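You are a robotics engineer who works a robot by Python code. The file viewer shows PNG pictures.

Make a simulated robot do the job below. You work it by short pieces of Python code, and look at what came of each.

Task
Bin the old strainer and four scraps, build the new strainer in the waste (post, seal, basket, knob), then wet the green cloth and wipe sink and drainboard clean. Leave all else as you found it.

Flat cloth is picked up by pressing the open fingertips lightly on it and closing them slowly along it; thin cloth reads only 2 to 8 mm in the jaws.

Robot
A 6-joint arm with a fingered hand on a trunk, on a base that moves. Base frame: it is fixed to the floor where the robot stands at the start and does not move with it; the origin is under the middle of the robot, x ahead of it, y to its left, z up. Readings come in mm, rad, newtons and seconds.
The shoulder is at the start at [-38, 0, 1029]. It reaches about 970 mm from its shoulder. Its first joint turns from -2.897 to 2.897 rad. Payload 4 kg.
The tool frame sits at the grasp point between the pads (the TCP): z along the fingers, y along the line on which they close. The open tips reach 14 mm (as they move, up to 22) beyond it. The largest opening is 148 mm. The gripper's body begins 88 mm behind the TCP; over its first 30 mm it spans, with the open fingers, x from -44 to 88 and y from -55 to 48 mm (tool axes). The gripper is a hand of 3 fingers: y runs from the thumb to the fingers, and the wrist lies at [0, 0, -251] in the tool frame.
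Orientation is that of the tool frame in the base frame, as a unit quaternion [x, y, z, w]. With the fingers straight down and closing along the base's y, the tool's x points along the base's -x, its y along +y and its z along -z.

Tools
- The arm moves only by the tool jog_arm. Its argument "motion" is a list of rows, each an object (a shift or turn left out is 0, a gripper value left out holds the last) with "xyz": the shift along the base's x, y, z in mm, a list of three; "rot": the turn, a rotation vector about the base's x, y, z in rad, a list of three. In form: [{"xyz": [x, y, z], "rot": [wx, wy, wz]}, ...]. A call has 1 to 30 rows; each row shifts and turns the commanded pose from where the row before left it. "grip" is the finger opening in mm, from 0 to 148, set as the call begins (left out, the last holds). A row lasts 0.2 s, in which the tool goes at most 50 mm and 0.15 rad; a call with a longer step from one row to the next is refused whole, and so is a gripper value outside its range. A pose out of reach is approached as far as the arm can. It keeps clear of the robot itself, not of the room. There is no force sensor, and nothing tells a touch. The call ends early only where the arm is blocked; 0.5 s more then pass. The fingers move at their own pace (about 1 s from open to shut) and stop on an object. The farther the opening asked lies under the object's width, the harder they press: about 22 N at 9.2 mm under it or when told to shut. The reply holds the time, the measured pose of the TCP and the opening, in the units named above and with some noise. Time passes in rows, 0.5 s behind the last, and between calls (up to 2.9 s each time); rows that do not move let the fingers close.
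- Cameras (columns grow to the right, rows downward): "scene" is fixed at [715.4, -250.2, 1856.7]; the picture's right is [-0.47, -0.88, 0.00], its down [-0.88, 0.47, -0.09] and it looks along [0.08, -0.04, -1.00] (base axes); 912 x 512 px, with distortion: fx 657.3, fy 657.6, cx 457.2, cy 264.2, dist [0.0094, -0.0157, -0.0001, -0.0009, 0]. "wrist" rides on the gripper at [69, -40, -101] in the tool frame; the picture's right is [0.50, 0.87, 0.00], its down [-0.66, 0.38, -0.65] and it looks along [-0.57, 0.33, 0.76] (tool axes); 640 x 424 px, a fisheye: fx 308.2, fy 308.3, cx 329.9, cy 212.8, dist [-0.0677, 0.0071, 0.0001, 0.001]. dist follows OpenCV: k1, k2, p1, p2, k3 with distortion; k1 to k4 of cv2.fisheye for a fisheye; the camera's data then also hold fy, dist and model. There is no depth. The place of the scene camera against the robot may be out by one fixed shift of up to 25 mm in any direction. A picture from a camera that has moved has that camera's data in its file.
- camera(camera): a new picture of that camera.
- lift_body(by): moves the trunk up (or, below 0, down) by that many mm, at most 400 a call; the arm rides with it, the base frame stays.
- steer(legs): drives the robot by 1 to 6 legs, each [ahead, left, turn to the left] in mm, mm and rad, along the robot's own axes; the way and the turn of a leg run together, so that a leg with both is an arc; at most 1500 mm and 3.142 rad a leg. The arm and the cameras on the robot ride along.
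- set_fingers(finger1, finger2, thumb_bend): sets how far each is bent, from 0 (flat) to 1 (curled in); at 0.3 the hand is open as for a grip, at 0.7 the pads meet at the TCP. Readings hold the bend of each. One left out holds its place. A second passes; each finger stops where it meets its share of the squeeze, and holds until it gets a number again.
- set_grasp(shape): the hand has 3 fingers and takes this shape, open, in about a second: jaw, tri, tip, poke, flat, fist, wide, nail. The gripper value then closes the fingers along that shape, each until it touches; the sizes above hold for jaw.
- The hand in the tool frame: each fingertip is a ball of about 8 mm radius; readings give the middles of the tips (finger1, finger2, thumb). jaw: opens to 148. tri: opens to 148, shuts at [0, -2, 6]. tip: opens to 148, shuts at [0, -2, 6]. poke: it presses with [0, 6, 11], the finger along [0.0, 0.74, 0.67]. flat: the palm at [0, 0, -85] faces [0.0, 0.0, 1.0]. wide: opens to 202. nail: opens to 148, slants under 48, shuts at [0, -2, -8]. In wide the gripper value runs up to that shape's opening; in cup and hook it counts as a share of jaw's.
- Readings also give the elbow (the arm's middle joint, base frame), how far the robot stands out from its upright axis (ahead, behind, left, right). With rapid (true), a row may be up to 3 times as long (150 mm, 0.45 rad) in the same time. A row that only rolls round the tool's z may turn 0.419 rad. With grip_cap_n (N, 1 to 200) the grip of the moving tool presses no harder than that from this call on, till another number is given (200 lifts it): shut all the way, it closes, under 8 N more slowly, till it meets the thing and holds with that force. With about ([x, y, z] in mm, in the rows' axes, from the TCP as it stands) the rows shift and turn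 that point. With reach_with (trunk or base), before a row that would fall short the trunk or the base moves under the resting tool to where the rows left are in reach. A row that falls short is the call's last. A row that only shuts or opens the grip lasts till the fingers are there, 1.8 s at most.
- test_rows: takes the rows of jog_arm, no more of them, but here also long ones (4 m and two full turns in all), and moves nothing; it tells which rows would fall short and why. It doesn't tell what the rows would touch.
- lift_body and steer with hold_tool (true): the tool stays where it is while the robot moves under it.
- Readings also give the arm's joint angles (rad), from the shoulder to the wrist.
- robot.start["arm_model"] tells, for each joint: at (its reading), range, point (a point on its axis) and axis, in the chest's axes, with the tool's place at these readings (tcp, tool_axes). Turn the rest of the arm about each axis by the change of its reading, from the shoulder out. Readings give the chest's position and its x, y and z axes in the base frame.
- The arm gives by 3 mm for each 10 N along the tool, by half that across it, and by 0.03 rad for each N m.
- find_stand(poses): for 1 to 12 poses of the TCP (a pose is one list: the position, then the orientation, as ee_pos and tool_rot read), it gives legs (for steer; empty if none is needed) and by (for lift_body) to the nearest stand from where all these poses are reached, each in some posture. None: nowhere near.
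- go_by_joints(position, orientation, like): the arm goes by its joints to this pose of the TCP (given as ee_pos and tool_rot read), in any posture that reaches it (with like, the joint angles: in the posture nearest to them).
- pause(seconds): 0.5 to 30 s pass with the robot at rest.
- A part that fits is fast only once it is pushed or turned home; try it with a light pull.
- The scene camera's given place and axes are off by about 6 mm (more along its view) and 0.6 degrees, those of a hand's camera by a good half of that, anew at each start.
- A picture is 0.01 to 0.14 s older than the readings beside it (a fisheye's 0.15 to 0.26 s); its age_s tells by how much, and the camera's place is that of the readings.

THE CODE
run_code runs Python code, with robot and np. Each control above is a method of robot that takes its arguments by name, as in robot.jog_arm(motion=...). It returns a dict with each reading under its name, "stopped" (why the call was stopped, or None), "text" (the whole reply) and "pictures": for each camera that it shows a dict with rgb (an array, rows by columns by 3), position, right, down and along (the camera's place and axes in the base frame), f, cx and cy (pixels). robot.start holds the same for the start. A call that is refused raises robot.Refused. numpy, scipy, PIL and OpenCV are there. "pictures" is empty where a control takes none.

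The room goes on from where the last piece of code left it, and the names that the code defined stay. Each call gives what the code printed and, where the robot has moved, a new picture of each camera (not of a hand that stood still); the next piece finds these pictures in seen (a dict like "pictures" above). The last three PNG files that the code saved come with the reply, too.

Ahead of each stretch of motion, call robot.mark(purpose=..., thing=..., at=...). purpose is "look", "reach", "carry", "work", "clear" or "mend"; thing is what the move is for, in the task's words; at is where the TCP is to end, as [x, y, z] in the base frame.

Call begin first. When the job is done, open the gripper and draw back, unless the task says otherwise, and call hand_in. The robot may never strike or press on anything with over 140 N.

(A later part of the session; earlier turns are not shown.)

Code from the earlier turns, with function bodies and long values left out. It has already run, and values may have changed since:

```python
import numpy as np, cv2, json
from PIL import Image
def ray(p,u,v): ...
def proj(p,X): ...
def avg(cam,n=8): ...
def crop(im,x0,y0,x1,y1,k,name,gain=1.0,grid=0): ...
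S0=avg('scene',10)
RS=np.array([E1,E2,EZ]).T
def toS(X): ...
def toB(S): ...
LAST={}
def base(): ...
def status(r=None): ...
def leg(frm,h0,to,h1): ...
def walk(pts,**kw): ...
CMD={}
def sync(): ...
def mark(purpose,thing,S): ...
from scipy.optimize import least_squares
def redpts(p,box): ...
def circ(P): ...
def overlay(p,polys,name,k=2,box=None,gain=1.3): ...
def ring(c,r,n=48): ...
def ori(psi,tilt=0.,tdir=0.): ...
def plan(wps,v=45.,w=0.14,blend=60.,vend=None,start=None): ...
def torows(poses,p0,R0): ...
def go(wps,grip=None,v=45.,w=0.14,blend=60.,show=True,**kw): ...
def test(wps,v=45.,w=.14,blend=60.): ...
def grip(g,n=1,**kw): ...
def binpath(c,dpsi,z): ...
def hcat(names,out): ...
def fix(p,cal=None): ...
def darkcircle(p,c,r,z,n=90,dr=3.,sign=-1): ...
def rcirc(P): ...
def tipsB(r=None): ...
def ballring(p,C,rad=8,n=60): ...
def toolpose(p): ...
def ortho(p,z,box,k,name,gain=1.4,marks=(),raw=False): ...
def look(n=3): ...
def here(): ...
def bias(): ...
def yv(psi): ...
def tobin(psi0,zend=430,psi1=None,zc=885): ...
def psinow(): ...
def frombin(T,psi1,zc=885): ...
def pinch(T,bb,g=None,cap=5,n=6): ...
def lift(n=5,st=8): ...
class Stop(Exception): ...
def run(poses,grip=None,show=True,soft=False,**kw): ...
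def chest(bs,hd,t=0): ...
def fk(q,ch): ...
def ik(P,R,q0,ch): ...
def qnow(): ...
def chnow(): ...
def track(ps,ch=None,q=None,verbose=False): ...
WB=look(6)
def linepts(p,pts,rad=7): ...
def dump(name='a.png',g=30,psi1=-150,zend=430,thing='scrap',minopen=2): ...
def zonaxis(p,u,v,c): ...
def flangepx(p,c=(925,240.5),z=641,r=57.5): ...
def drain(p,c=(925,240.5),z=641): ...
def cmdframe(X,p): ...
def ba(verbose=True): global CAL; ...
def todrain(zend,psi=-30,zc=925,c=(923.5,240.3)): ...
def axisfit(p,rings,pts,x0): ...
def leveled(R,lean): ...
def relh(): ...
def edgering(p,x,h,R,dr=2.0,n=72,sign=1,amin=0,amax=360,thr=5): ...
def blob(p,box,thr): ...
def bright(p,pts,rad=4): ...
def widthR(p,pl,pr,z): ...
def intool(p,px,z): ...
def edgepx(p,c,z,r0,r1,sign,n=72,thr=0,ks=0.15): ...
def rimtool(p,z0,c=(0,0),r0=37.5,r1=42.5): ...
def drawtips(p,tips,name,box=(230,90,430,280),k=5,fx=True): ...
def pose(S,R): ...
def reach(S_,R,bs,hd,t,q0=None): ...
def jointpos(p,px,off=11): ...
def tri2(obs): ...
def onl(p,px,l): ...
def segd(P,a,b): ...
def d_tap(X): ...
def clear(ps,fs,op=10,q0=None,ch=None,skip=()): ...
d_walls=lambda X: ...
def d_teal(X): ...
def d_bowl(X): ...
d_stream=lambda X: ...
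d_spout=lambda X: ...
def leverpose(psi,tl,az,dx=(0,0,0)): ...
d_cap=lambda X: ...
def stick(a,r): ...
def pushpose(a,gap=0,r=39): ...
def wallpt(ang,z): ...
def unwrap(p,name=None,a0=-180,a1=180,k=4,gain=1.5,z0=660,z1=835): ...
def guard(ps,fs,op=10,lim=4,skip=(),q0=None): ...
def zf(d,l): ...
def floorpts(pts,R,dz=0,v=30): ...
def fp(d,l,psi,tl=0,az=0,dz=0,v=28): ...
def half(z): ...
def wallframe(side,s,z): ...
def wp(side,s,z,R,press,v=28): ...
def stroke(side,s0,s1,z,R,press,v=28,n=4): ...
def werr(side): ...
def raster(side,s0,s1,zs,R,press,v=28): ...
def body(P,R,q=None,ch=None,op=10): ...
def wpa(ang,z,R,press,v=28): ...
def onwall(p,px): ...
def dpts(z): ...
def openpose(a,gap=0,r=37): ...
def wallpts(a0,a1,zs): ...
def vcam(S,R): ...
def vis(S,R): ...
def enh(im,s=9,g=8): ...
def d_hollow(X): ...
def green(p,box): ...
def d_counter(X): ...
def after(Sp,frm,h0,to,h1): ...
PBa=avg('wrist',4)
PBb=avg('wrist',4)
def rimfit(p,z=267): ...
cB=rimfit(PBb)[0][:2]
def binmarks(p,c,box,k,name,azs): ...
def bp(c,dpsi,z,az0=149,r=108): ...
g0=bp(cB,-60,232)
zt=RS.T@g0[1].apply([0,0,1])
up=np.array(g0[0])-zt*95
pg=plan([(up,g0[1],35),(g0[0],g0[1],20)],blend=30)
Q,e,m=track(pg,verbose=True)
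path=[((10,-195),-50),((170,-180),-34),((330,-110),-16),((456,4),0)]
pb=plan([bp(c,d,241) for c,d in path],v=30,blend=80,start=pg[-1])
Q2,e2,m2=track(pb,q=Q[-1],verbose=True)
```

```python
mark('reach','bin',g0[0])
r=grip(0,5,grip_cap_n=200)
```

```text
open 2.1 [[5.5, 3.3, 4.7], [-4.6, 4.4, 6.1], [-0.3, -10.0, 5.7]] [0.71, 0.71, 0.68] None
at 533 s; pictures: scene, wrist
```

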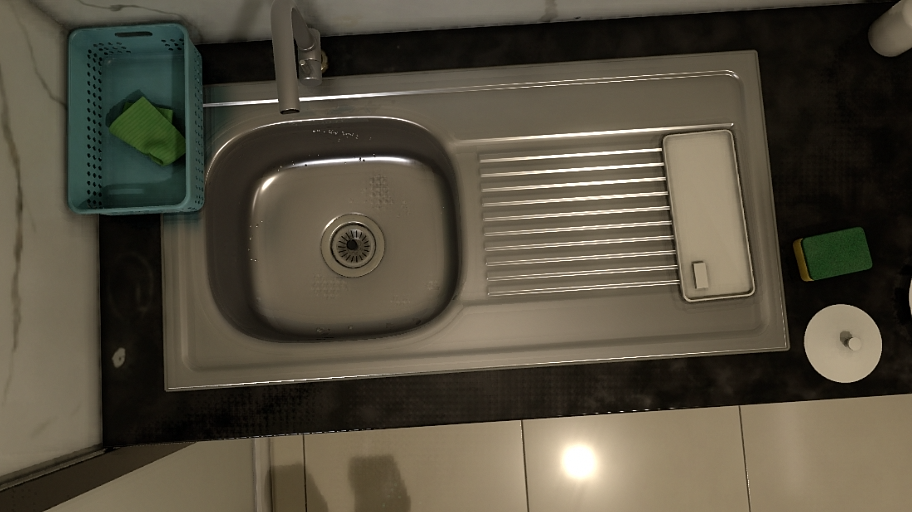

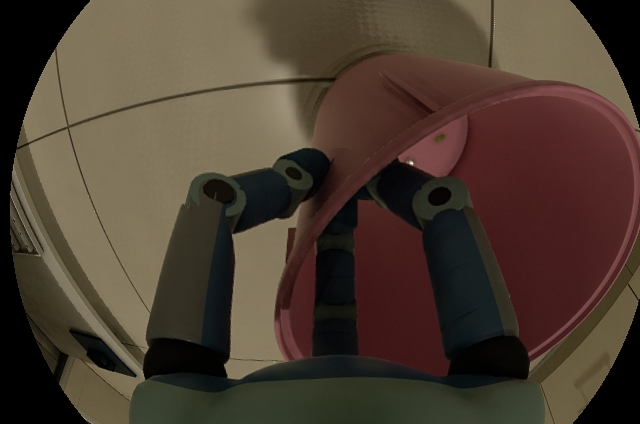

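```python
PBc=avg('wrist',2)
mark('carry','bin',bp((456,4),0,232)[0])
lift(3,8)
PBd=avg('wrist',3)
def rim3(p,pts):
    F=fix(p); D=np.array([ray(F,u,v) for u,v in pts]); D/=np.linalg.norm(D,axis=1)[:,None]; o=toS(F['position']); D=np.array([RS.T@d for d in D])
    def f(x):
        n=np.array([x[3],x[4],1.]); n/=np.linalg.norm(n); t=((x[:3]-o)@n)/(D@n); return np.linalg.norm(o+D*t[:,None]-x[:3],axis=1)-117
    return f
crop(np.hstack([PBc['rgb'],PBd['rgb']]),0,0,1280,424,1.4,'a.png',gain=1.5)
```

```text
lifted 2.5 [[5.5, 3.3, 4.7], [-4.6, 4.4, 6.1], [-0.3, -8.8, 4.5]]
at 535 s; pictures: scene, wrist, a.png
```

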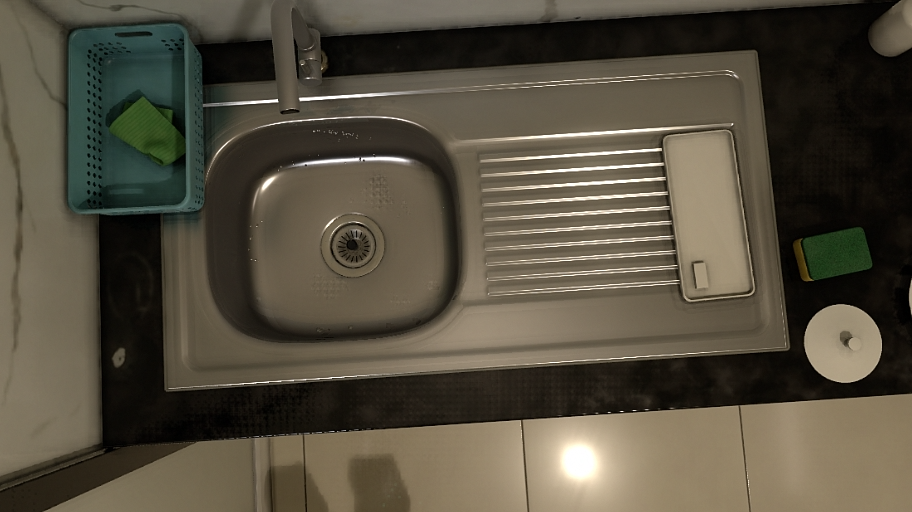

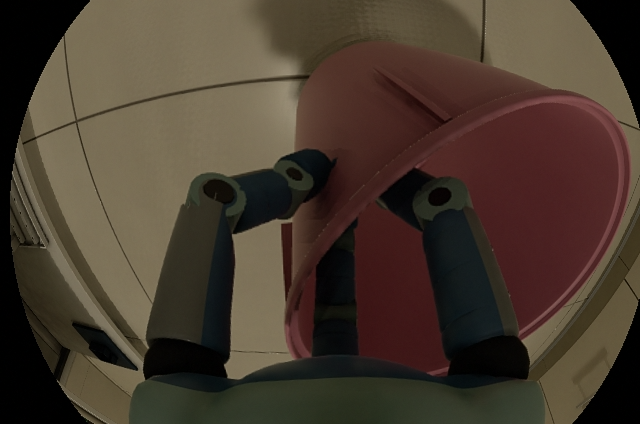

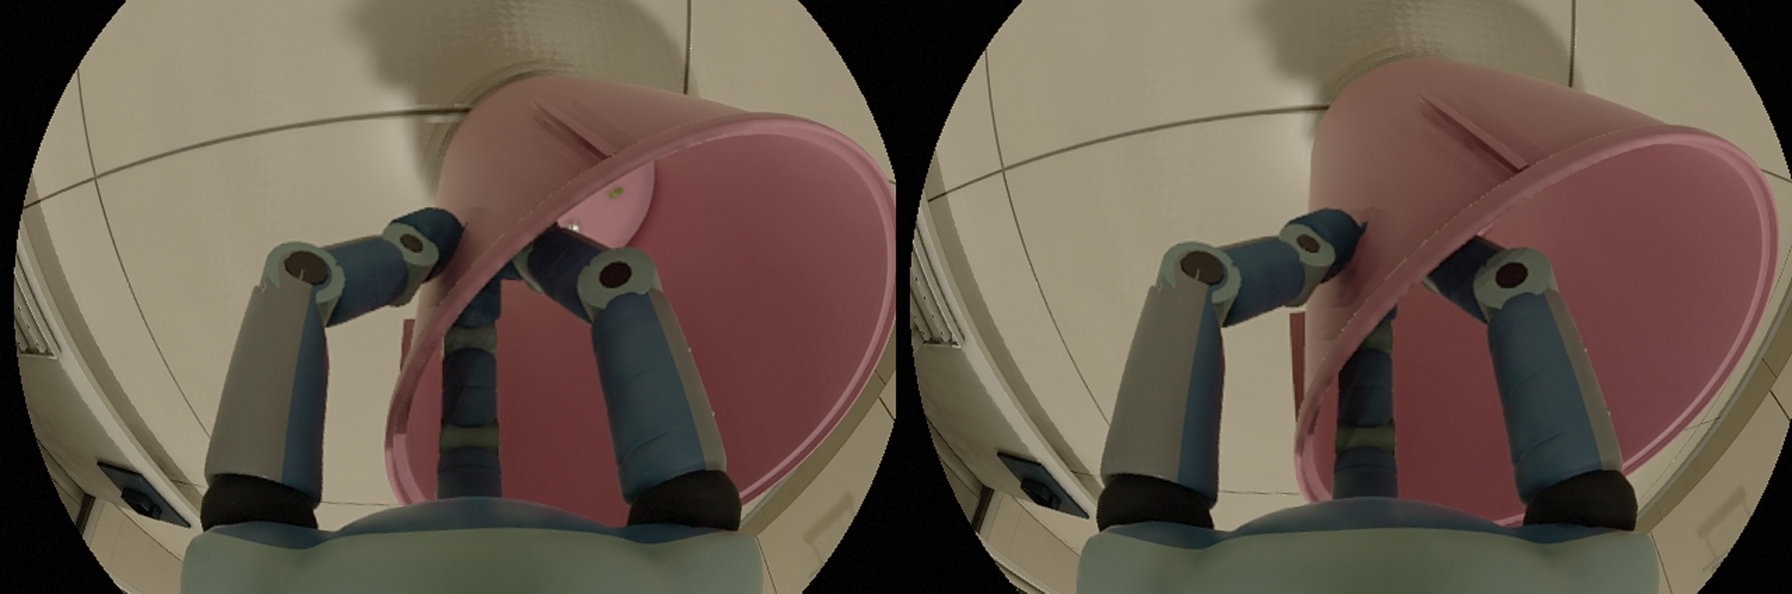

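```python
def bq(c,dpsi,z,ct,az0=149,r=108,lat=7):
    a=az0+dpsi+60; t=lat*np.array([np.cos(np.radians(a-85)),np.sin(np.radians(a-85))])+ct*np.array([np.cos(np.radians(a+180)),np.sin(np.radians(a+180))])
    return ([c[0]+r*np.cos(np.radians(a)),c[1]+r*np.sin(np.radians(a)),z],ori(a-270,np.linalg.norm(t),np.degrees(np.arctan2(t[1],t[0]))))
for ct in (0,8,12,16,20):
    pl=plan([bq(cB,-60,266,ct)],v=8,w=0.06)
    Q,e,m=track(pl); pb=plan([bq(c,d,266,ct) for c,d in path],v=30,blend=80,start=pl[-1]); print(ct,np.round(Q[-1],2))
    Q2,e2,m2=track(pb,q=Q[-1],verbose=True); print('min q6',np.abs(Q2[:,4]).min().round(2))
def rimpose(p,x0):
    im=p['rgb'].astype(float); m=((im[...,0]>im[...,1]*1.3)&(im[...,0]>30)).astype(np.uint8)
    c=max(cv2.findContours(m,cv2.RETR_EXTERNAL,cv2.CHAIN_APPROX_NONE)[0],key=cv2.contourArea)[:,0].astype(float)
    c=c[((c[:,0]>560)&(c[:,0]<636))|((c[:,0]<300)&(c[:,1]>290)&(c[:,1]<350))]
    f=rim3(p,c[::2]); Pt,Rt_=toolpose(p); Pt=toS(Pt)
    def g(x):
        n=np.array([x[3],x[4],1.]); n/=np.linalg.norm(n); v=Pt-x[:3]; h=v@n; return np.r_[f(x),(np.linalg.norm(v-h*n)-109)*3,(h+37)*1.0]
    s=least_squares(g,x0,loss='soft_l1'); return np.round(s.x[:3],1),np.round(np.degrees(np.arctan(s.x[3:])),1),np.round(np.median(np.abs(s.fun)),2)
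for P_ in (PBc,PBd): print(rimpose(P_,[cB[0],cB[1],269,0,0]))
```

```text
0 [ 2.1  1.8  1.1  0.4  0.5 -1.9]
rows 21 err 0.0 margin [0.77, 0.26, 1.06, 1.99, 1.48, 0.79] maxstep [0.06, 0.02, 0.03, 0.04, 0.02, 0.03] end [0.85, 1.42, 1.5, 0.84, 0.27, -2.15]
min q6 0.27
8 [ 2.2  1.8  1.   0.6  0.6 -2.1]
rows 21 err 0.0 margin [0.7, 0.23, 1.02, 1.69, 1.4, 0.44] maxstep [0.06, 0.02, 0.04, 0.04, 0.02, 0.03] end [0.92, 1.44, 1.5, 1.17, 0.37, -2.54]
min q6 0.37
12 [ 2.2  1.9  1.   0.6  0.7 -2.2]
rows 21 err 0.0 margin [0.66, 0.21, 0.99, 1.61, 1.34, 0.33] maxstep [0.06, 0.02, 0.04, 0.04, 0.02, 0.03] end [0.95, 1.46, 1.5, 1.25, 0.43, -2.65]
min q6 0.43
16 [ 2.3  1.9  0.9  0.7  0.7 -2.3]
rows 21 err 0.0 margin [0.63, 0.18, 0.95, 1.57, 1.28, 0.26] maxstep [0.06, 0.02, 0.04, 0.04, 0.02, 0.03] end [0.98, 1.47, 1.48, 1.3, 0.5, -2.73]
min q6 0.5
20 [ 2.3  1.9  0.9  0.7  0.8 -2.3]
rows 21 err 0.0 margin [0.6, 0.15, 0.9, 1.54, 1.21, 0.21] maxstep [0.06, 0.03, 0.05, 0.04, 0.02, 0.03] end [1.02, 1.5, 1.46, 1.32, 0.57, -2.79]
min q6 0.57
(array([-109.3, -164.7,  265.3]), array([-0.6, -0.6]), np.float64(0.33))
(array([-106.6, -167.4,  275.9]), array([ 4.9, -4.1]), np.float64(0.35))
at 535 s; pictures: none, as the robot has not moved
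```

```python
pl=plan([bq(cB,-60,264,13)],v=8,w=0.06)
run(pl)
print(LAST['fingertips'],LAST['bend'])
PBe=avg('wrist',3); rp=rimpose(PBe,[cB[0],cB[1],290,0,0]); print(rp)
```

```text
t 536.4 stop None tcpS [-200.8 -108.6  263.5] psi -122.0 zaxis [ 235.   -4. -972.] open 2.4 baseS [143.3 286.5] h 2.1 q [2.234, 1.878, 0.0, 0.981, 0.625, 0.677, -2.218]
   err [-0.6 -1.1 -0.5] rows 5
[[5.8, 4.4, 4.8], [-4.1, 5.3, 6.2], [-0.3, -8.8, 4.5]] [0.71, 0.71, 0.68]
(array([-107.4, -166.4,  287.3]), array([ 1.9, -3.1]), np.float64(0.45))
at 536 s; pictures: scene, wrist
```

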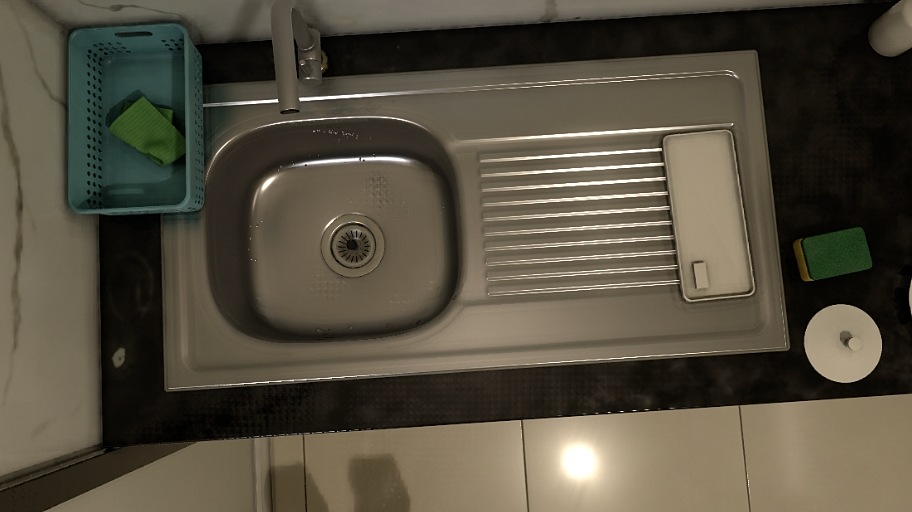

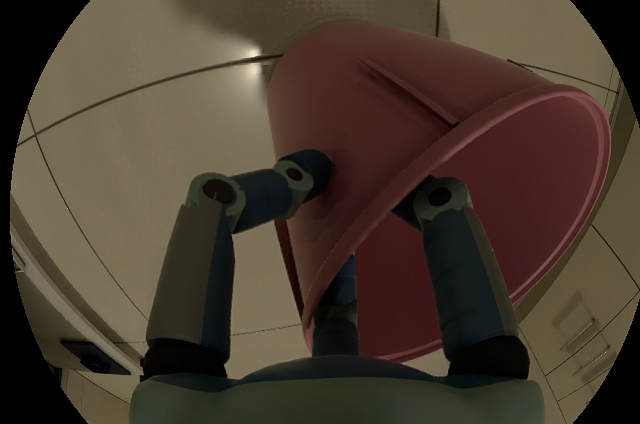

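```python
path=[((10,-198),-50),((170,-188),-35),((335,-118),-16),((464,6),1)]
pb=plan([bq(c,d,268,14) for c,d in path],v=29,w=0.08,blend=90)
Q2,e2,m2=track(pb,verbose=True)
if m2.min()>0.12 and e2<1 and len(pb)<=30:
    mark('carry','bin',bq((456,4),0,232,4)[0])
    run(pb)
print(LAST['fingertips'],LAST['bend'])
PBf=avg('wrist',3); rp=rimpose(PBf,[464,6,290,0,0]); print(rp)
```

```text
rows 23 err 0.0 margin [0.65, 0.2, 0.97, 1.62, 1.32, 0.33] maxstep [0.06, 0.02, 0.04, 0.04, 0.01, 0.03] end [0.95, 1.46, 1.48, 1.25, 0.47, -2.67]
t 541.5 stop None tcpS [370.2 -48.2 266.5] psi -61.3 zaxis [ 141.  215. -966.] open 2.0 baseS [143.3 286.5] h 2.1 q [0.949, 1.463, 0.0, 1.473, 1.255, 0.463, -2.665]
   err [-0.2 -0.2 -1.5] rows 23
[[5.1, 2.9, 4.9], [-5.1, 4.3, 4.9], [0.1, -10.7, 5.8]] [0.71, 0.71, 0.69]
(array([463.9,   2.4, 293.3]), array([ 3.3, -0.4]), np.float64(0.55))
at 541 s; pictures: scene, wrist
```

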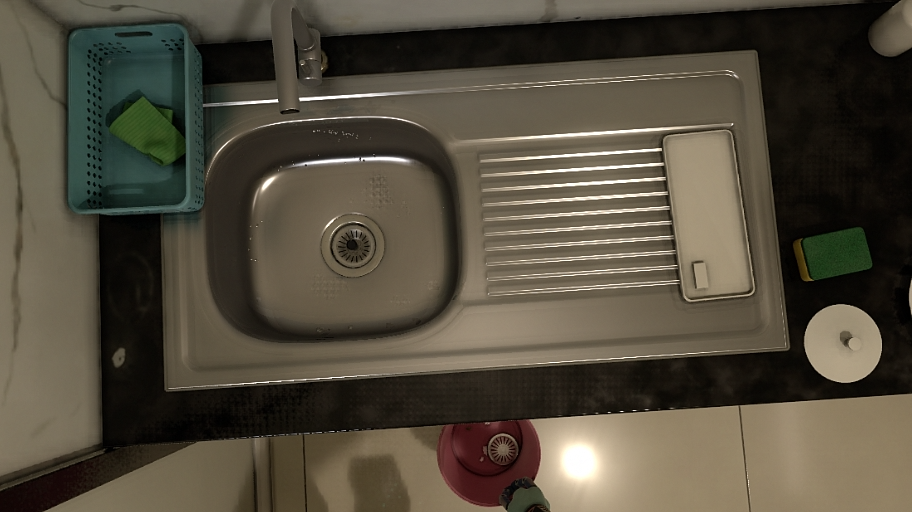

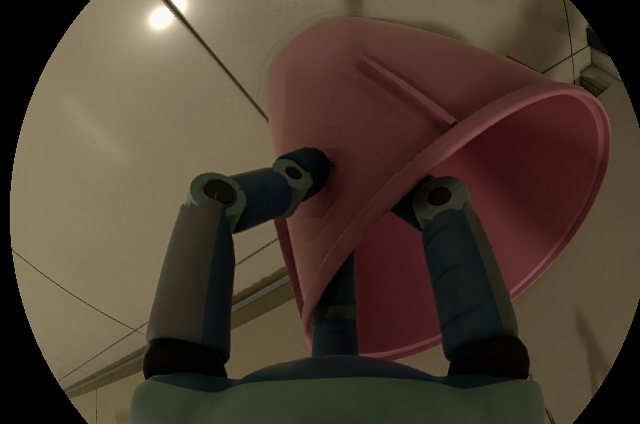

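```python
pd=plan([bq((469,8),1,247,13),bq((458,5),1,233,3)],v=7,w=0.05,blend=4)
Q2,e2,m2=track(pd,verbose=True)
if m2.min()>0.12: run(pd)
PBg=avg('wrist',3); print(rimpose(PBg,[458,5,267,0,0]))
ps_=avg('scene',4)
crop(np.hstack([S0['rgb'][400:512,420:570].astype(np.float32),ps_['rgb'][400:512,420:570]]),0,0,300,112,5,'a.png',gain=1.4)
```

```text
rows 8 err 0.0 margin [1.91, 0.54, 1.1, 1.62, 1.54, 0.34] maxstep [0.02, 0.02, 0.02, 0.09, 0.04, 0.11] end [0.86, 1.52, 1.39, 0.94, 0.31, -2.27]
t 543.4 stop None tcpS [364.2 -50.7 230.5] psi -60.4 zaxis [ -17.  129. -991.] open 1.9 baseS [143.3 286.5] h 2.1 q [0.862, 1.527, 0.0, 1.375, 0.944, 0.319, -2.274]
   err [-0.3 -1.7 -2.5] rows 8
(array([456.6,   4.1, 264. ]), array([1.7, 0.7]), np.float64(0.44))
at 543 s; pictures: scene, wrist, a.png
```

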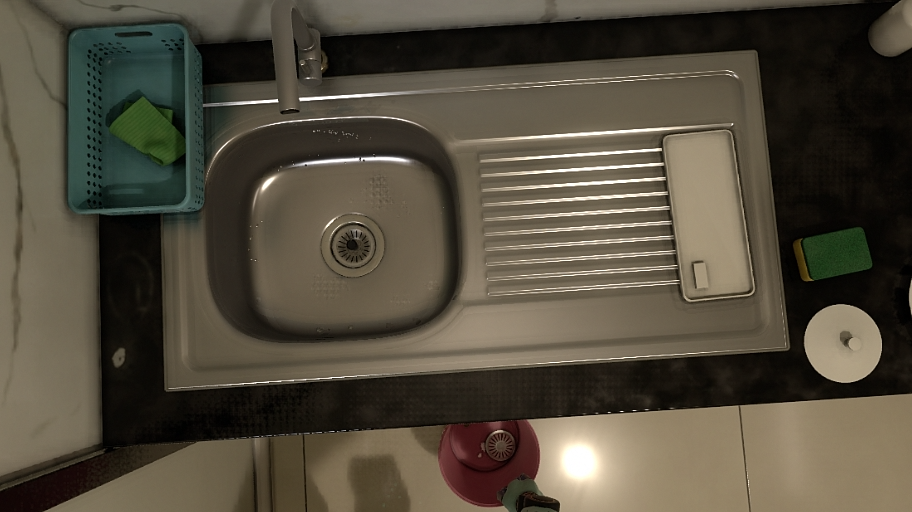

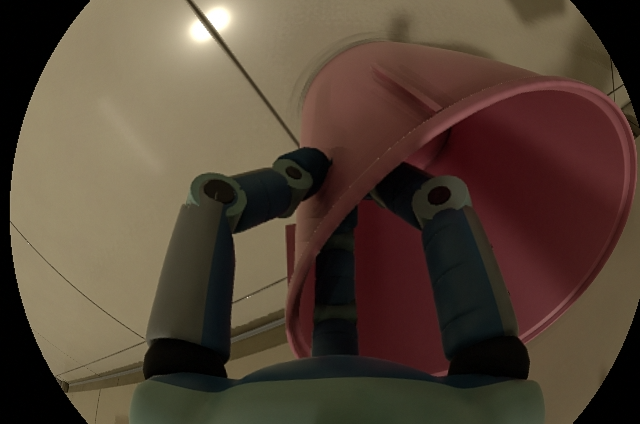

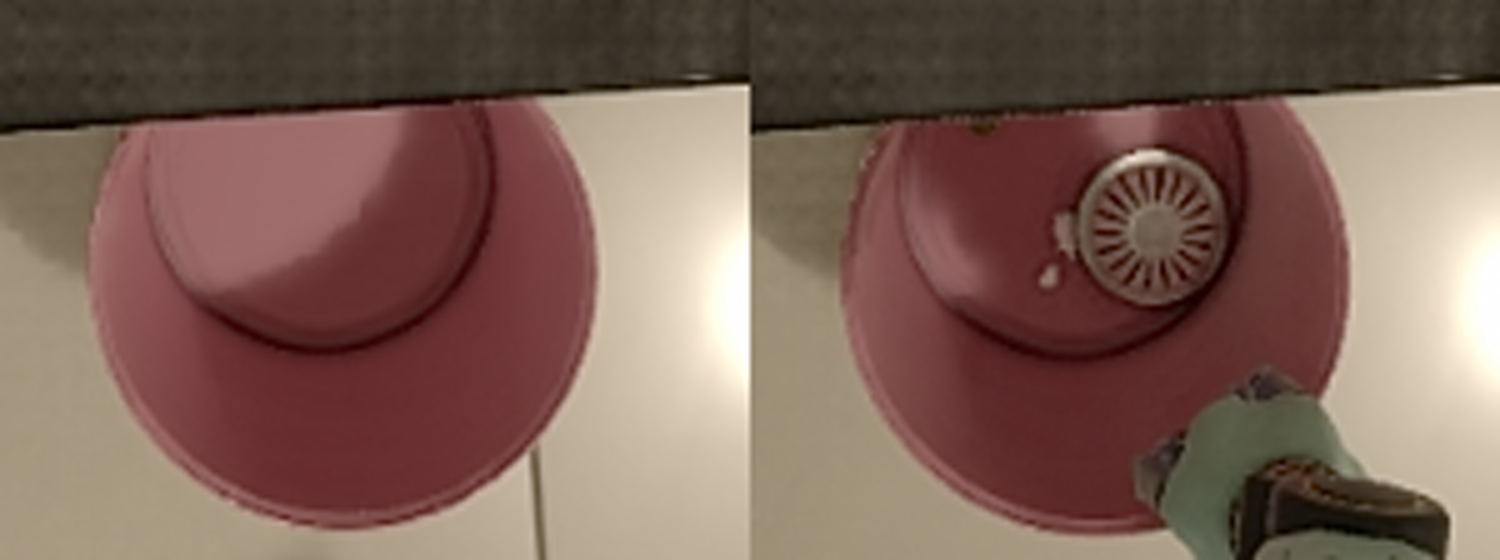

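```python
P0_=toS(CMD['p']); R_=CMD['R']; zt=RS.T@R_.apply([0,0,1])
pu=plan([(P0_-zt*85,R_,24),((370,-70,500),ori(-75,8,60),42)],blend=30)
Q2,e2,m2=track(pu,verbose=True); print(np.round(Q2[:,3:],2))
if m2.min()>0.12 and e2<1:
    mark('clear','bin',(370,-70,500))
    r=grip(80,4)
    if r['opening']>70: run(pu)
```

```text
rows 9 err 0.0 margin [1.84, 0.58, 0.62, 1.92, 1.57, 0.71] maxstep [0.03, 0.1, 0.1, 0.03, 0.03, 0.08] end [1.02, 0.84, 1.94, 0.87, 0.43, -2.07]
[[ 0.9  0.3 -2.3]
 [ 0.9  0.3 -2.3]
 [ 0.9  0.3 -2.3]
 [ 0.9  0.3 -2.3]
 [ 0.9  0.3 -2.3]
 [ 0.9  0.4 -2.2]
 [ 0.9  0.4 -2.2]
 [ 0.9  0.4 -2.1]
 [ 0.9  0.4 -2.1]]
open 78.9 [[41.1, 24.4, 6.4], [-41.1, 24.2, 6.4], [0.1, -47.7, 5.8]] [0.49, 0.49, 0.49] None
t 547.7 stop None tcpS [368.7 -72.1 501.3] psi -75.2 zaxis [  71.  123. -990.] open 79.0 baseS [143.3 286.5] h 2.1 q [1.021, 0.846, 0.0, 1.936, 0.86, 0.44, -2.063]
   err [-1.3 -2.1  1.3] rows 9
at 548 s; pictures: scene, wrist
```

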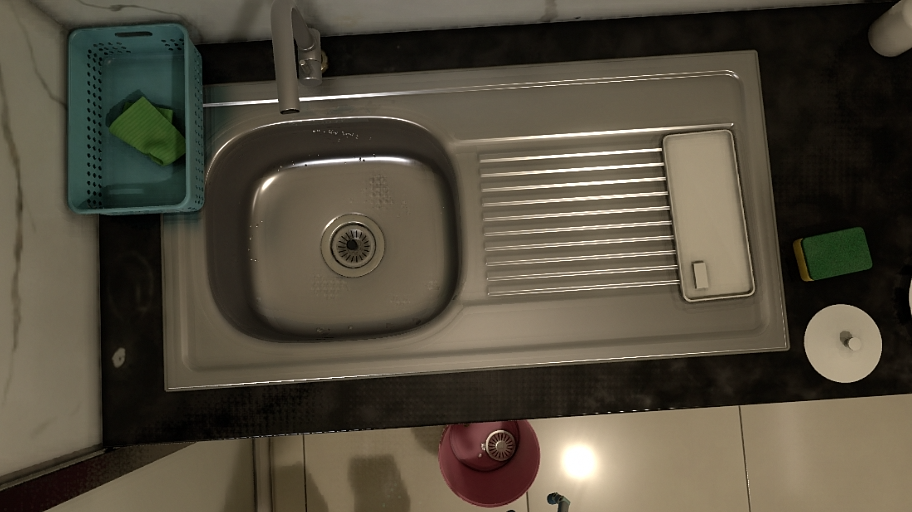

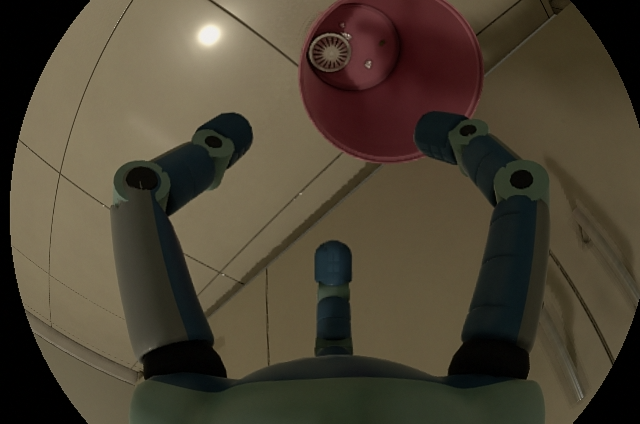

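```python
SF=avg('scene',10); PW=avg('wrist',6)
print(rimfit(PW))
crop(PW['rgb'],290,0,490,170,5,'a.png',gain=1.7)
dd=cv2.GaussianBlur(SF['rgb']-S0['rgb'].astype(np.float32),(0,0),.6)
crop(np.clip(128+3*dd,0,255),0,0,912,512,1.7,'b.png')
crop(SF['rgb'],0,0,912,512,1.7,'c.png',gain=1.3)
```

```text
(array([455.7,   5.3, 119.2]), np.float64(0.6526315789473685))
at 548 s; pictures: a.png, b.png, c.png
```

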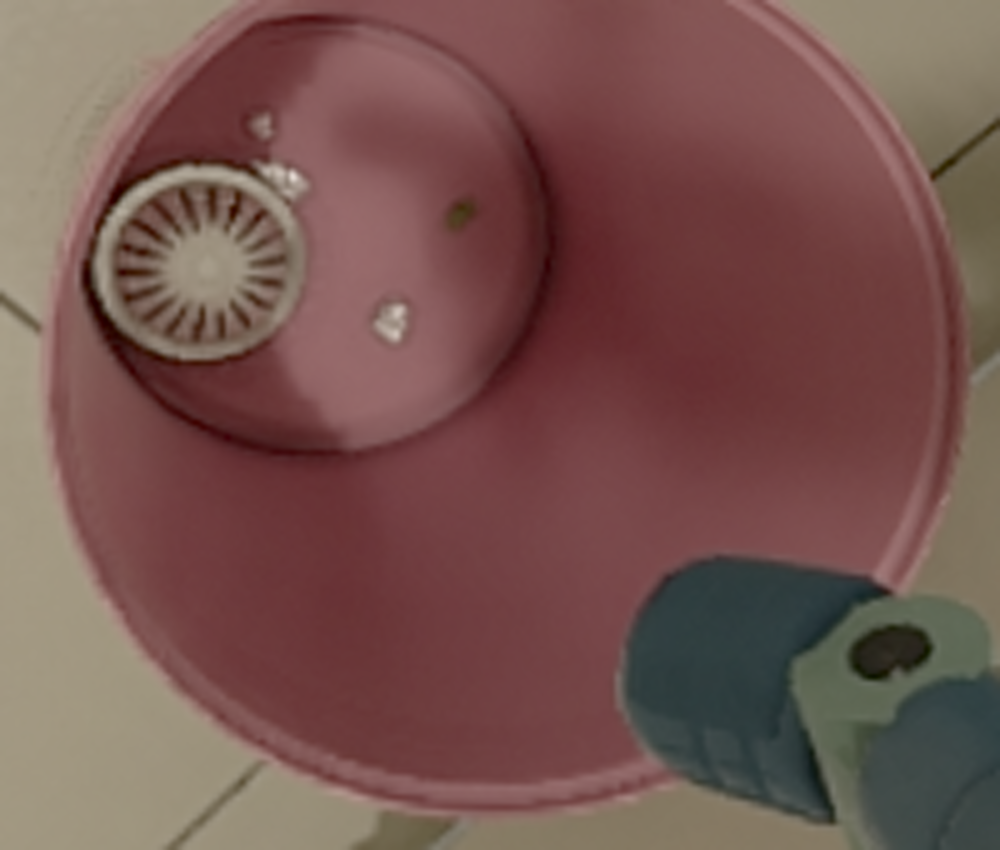

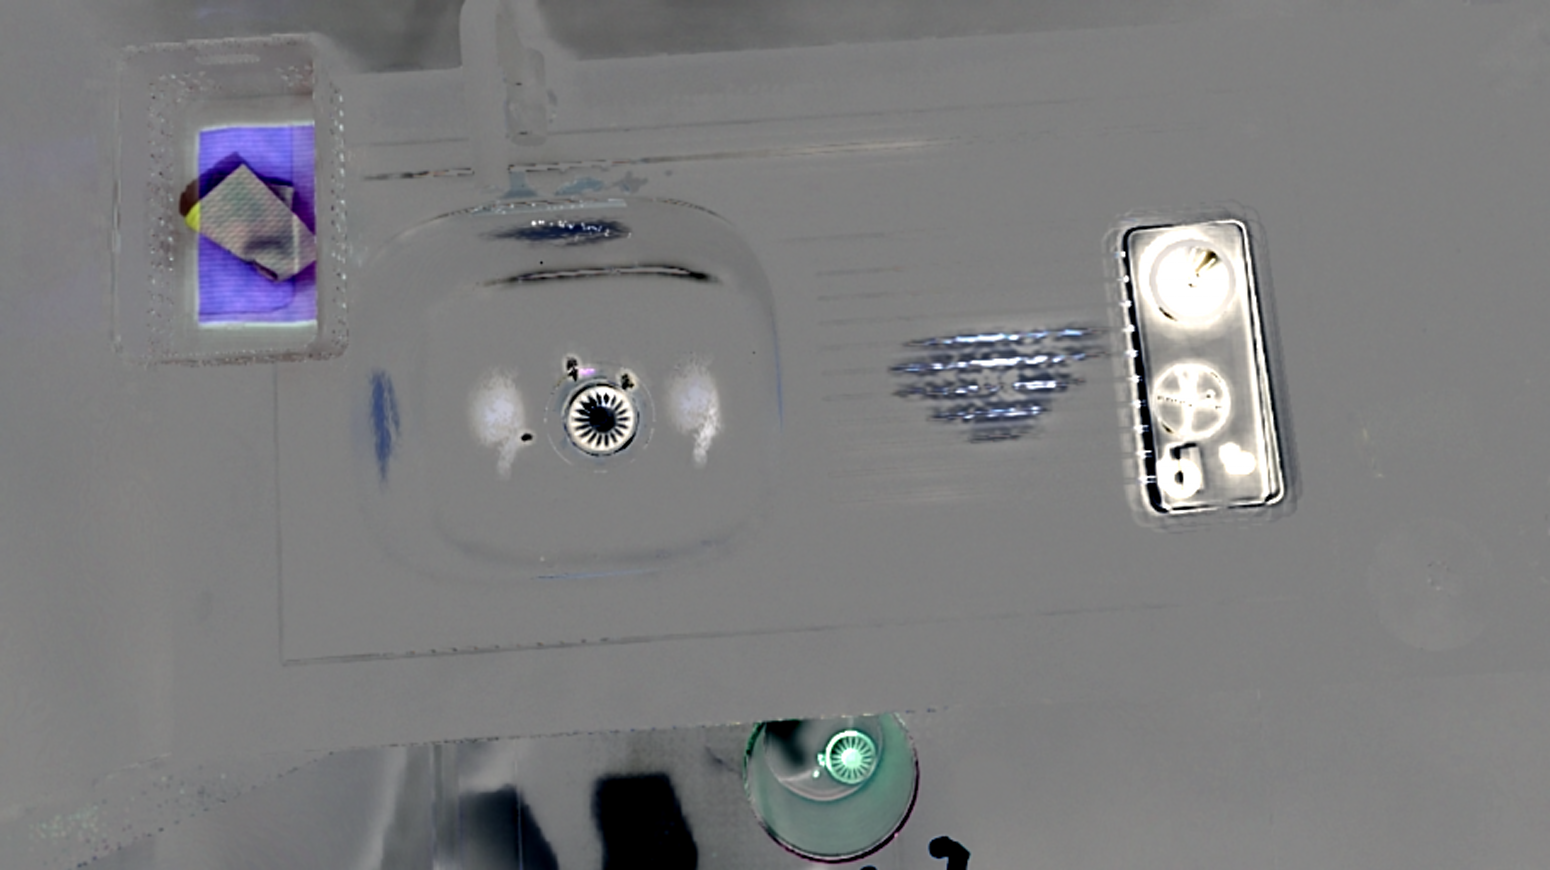

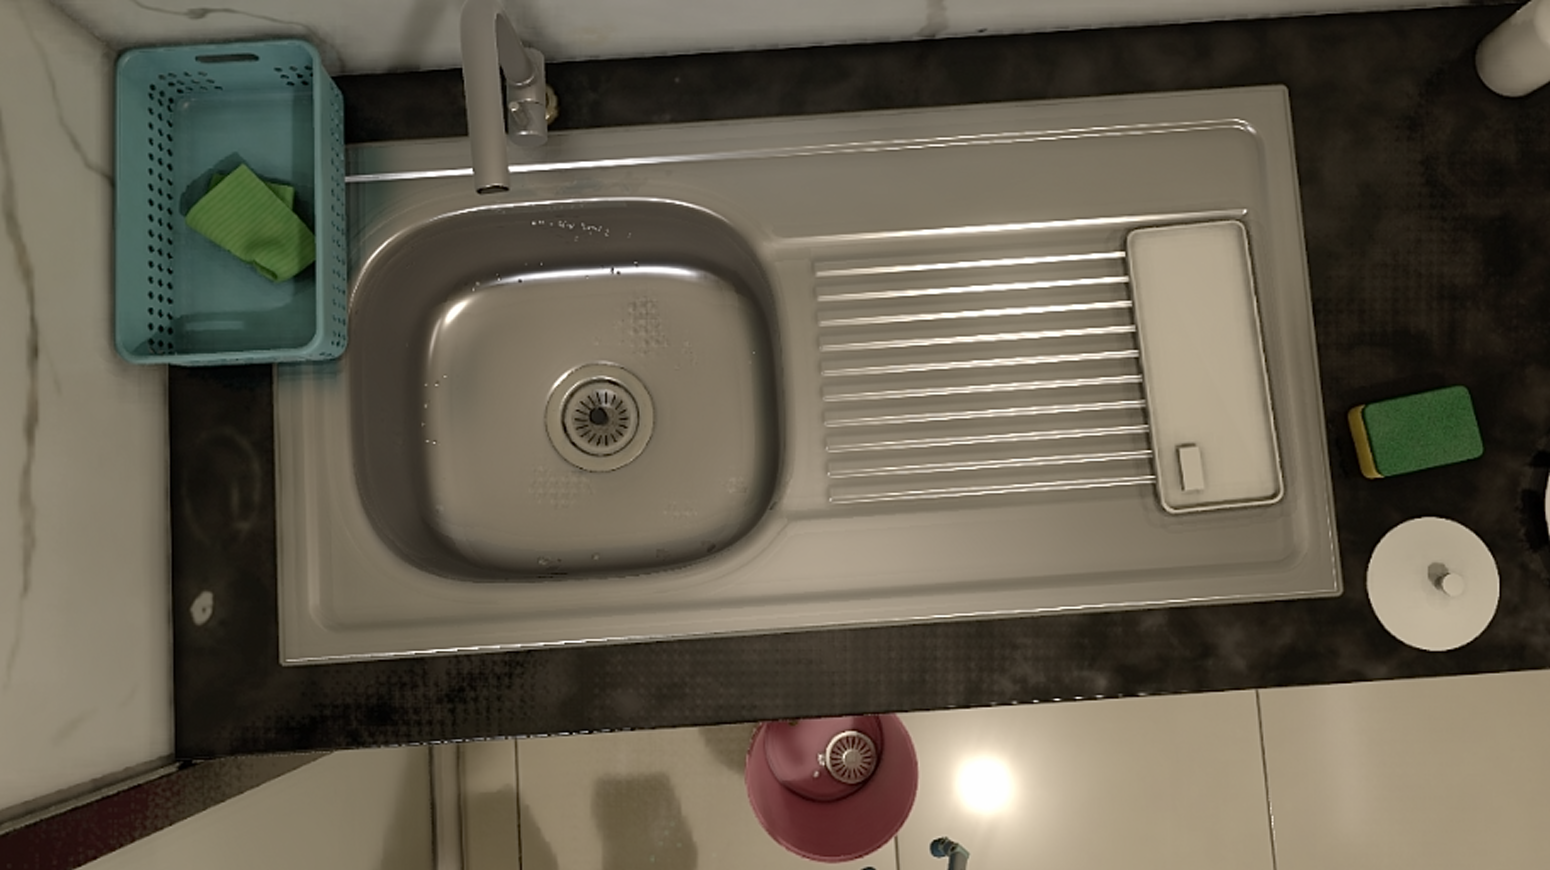

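Request:
hand_in()

```text
Handed in.
```

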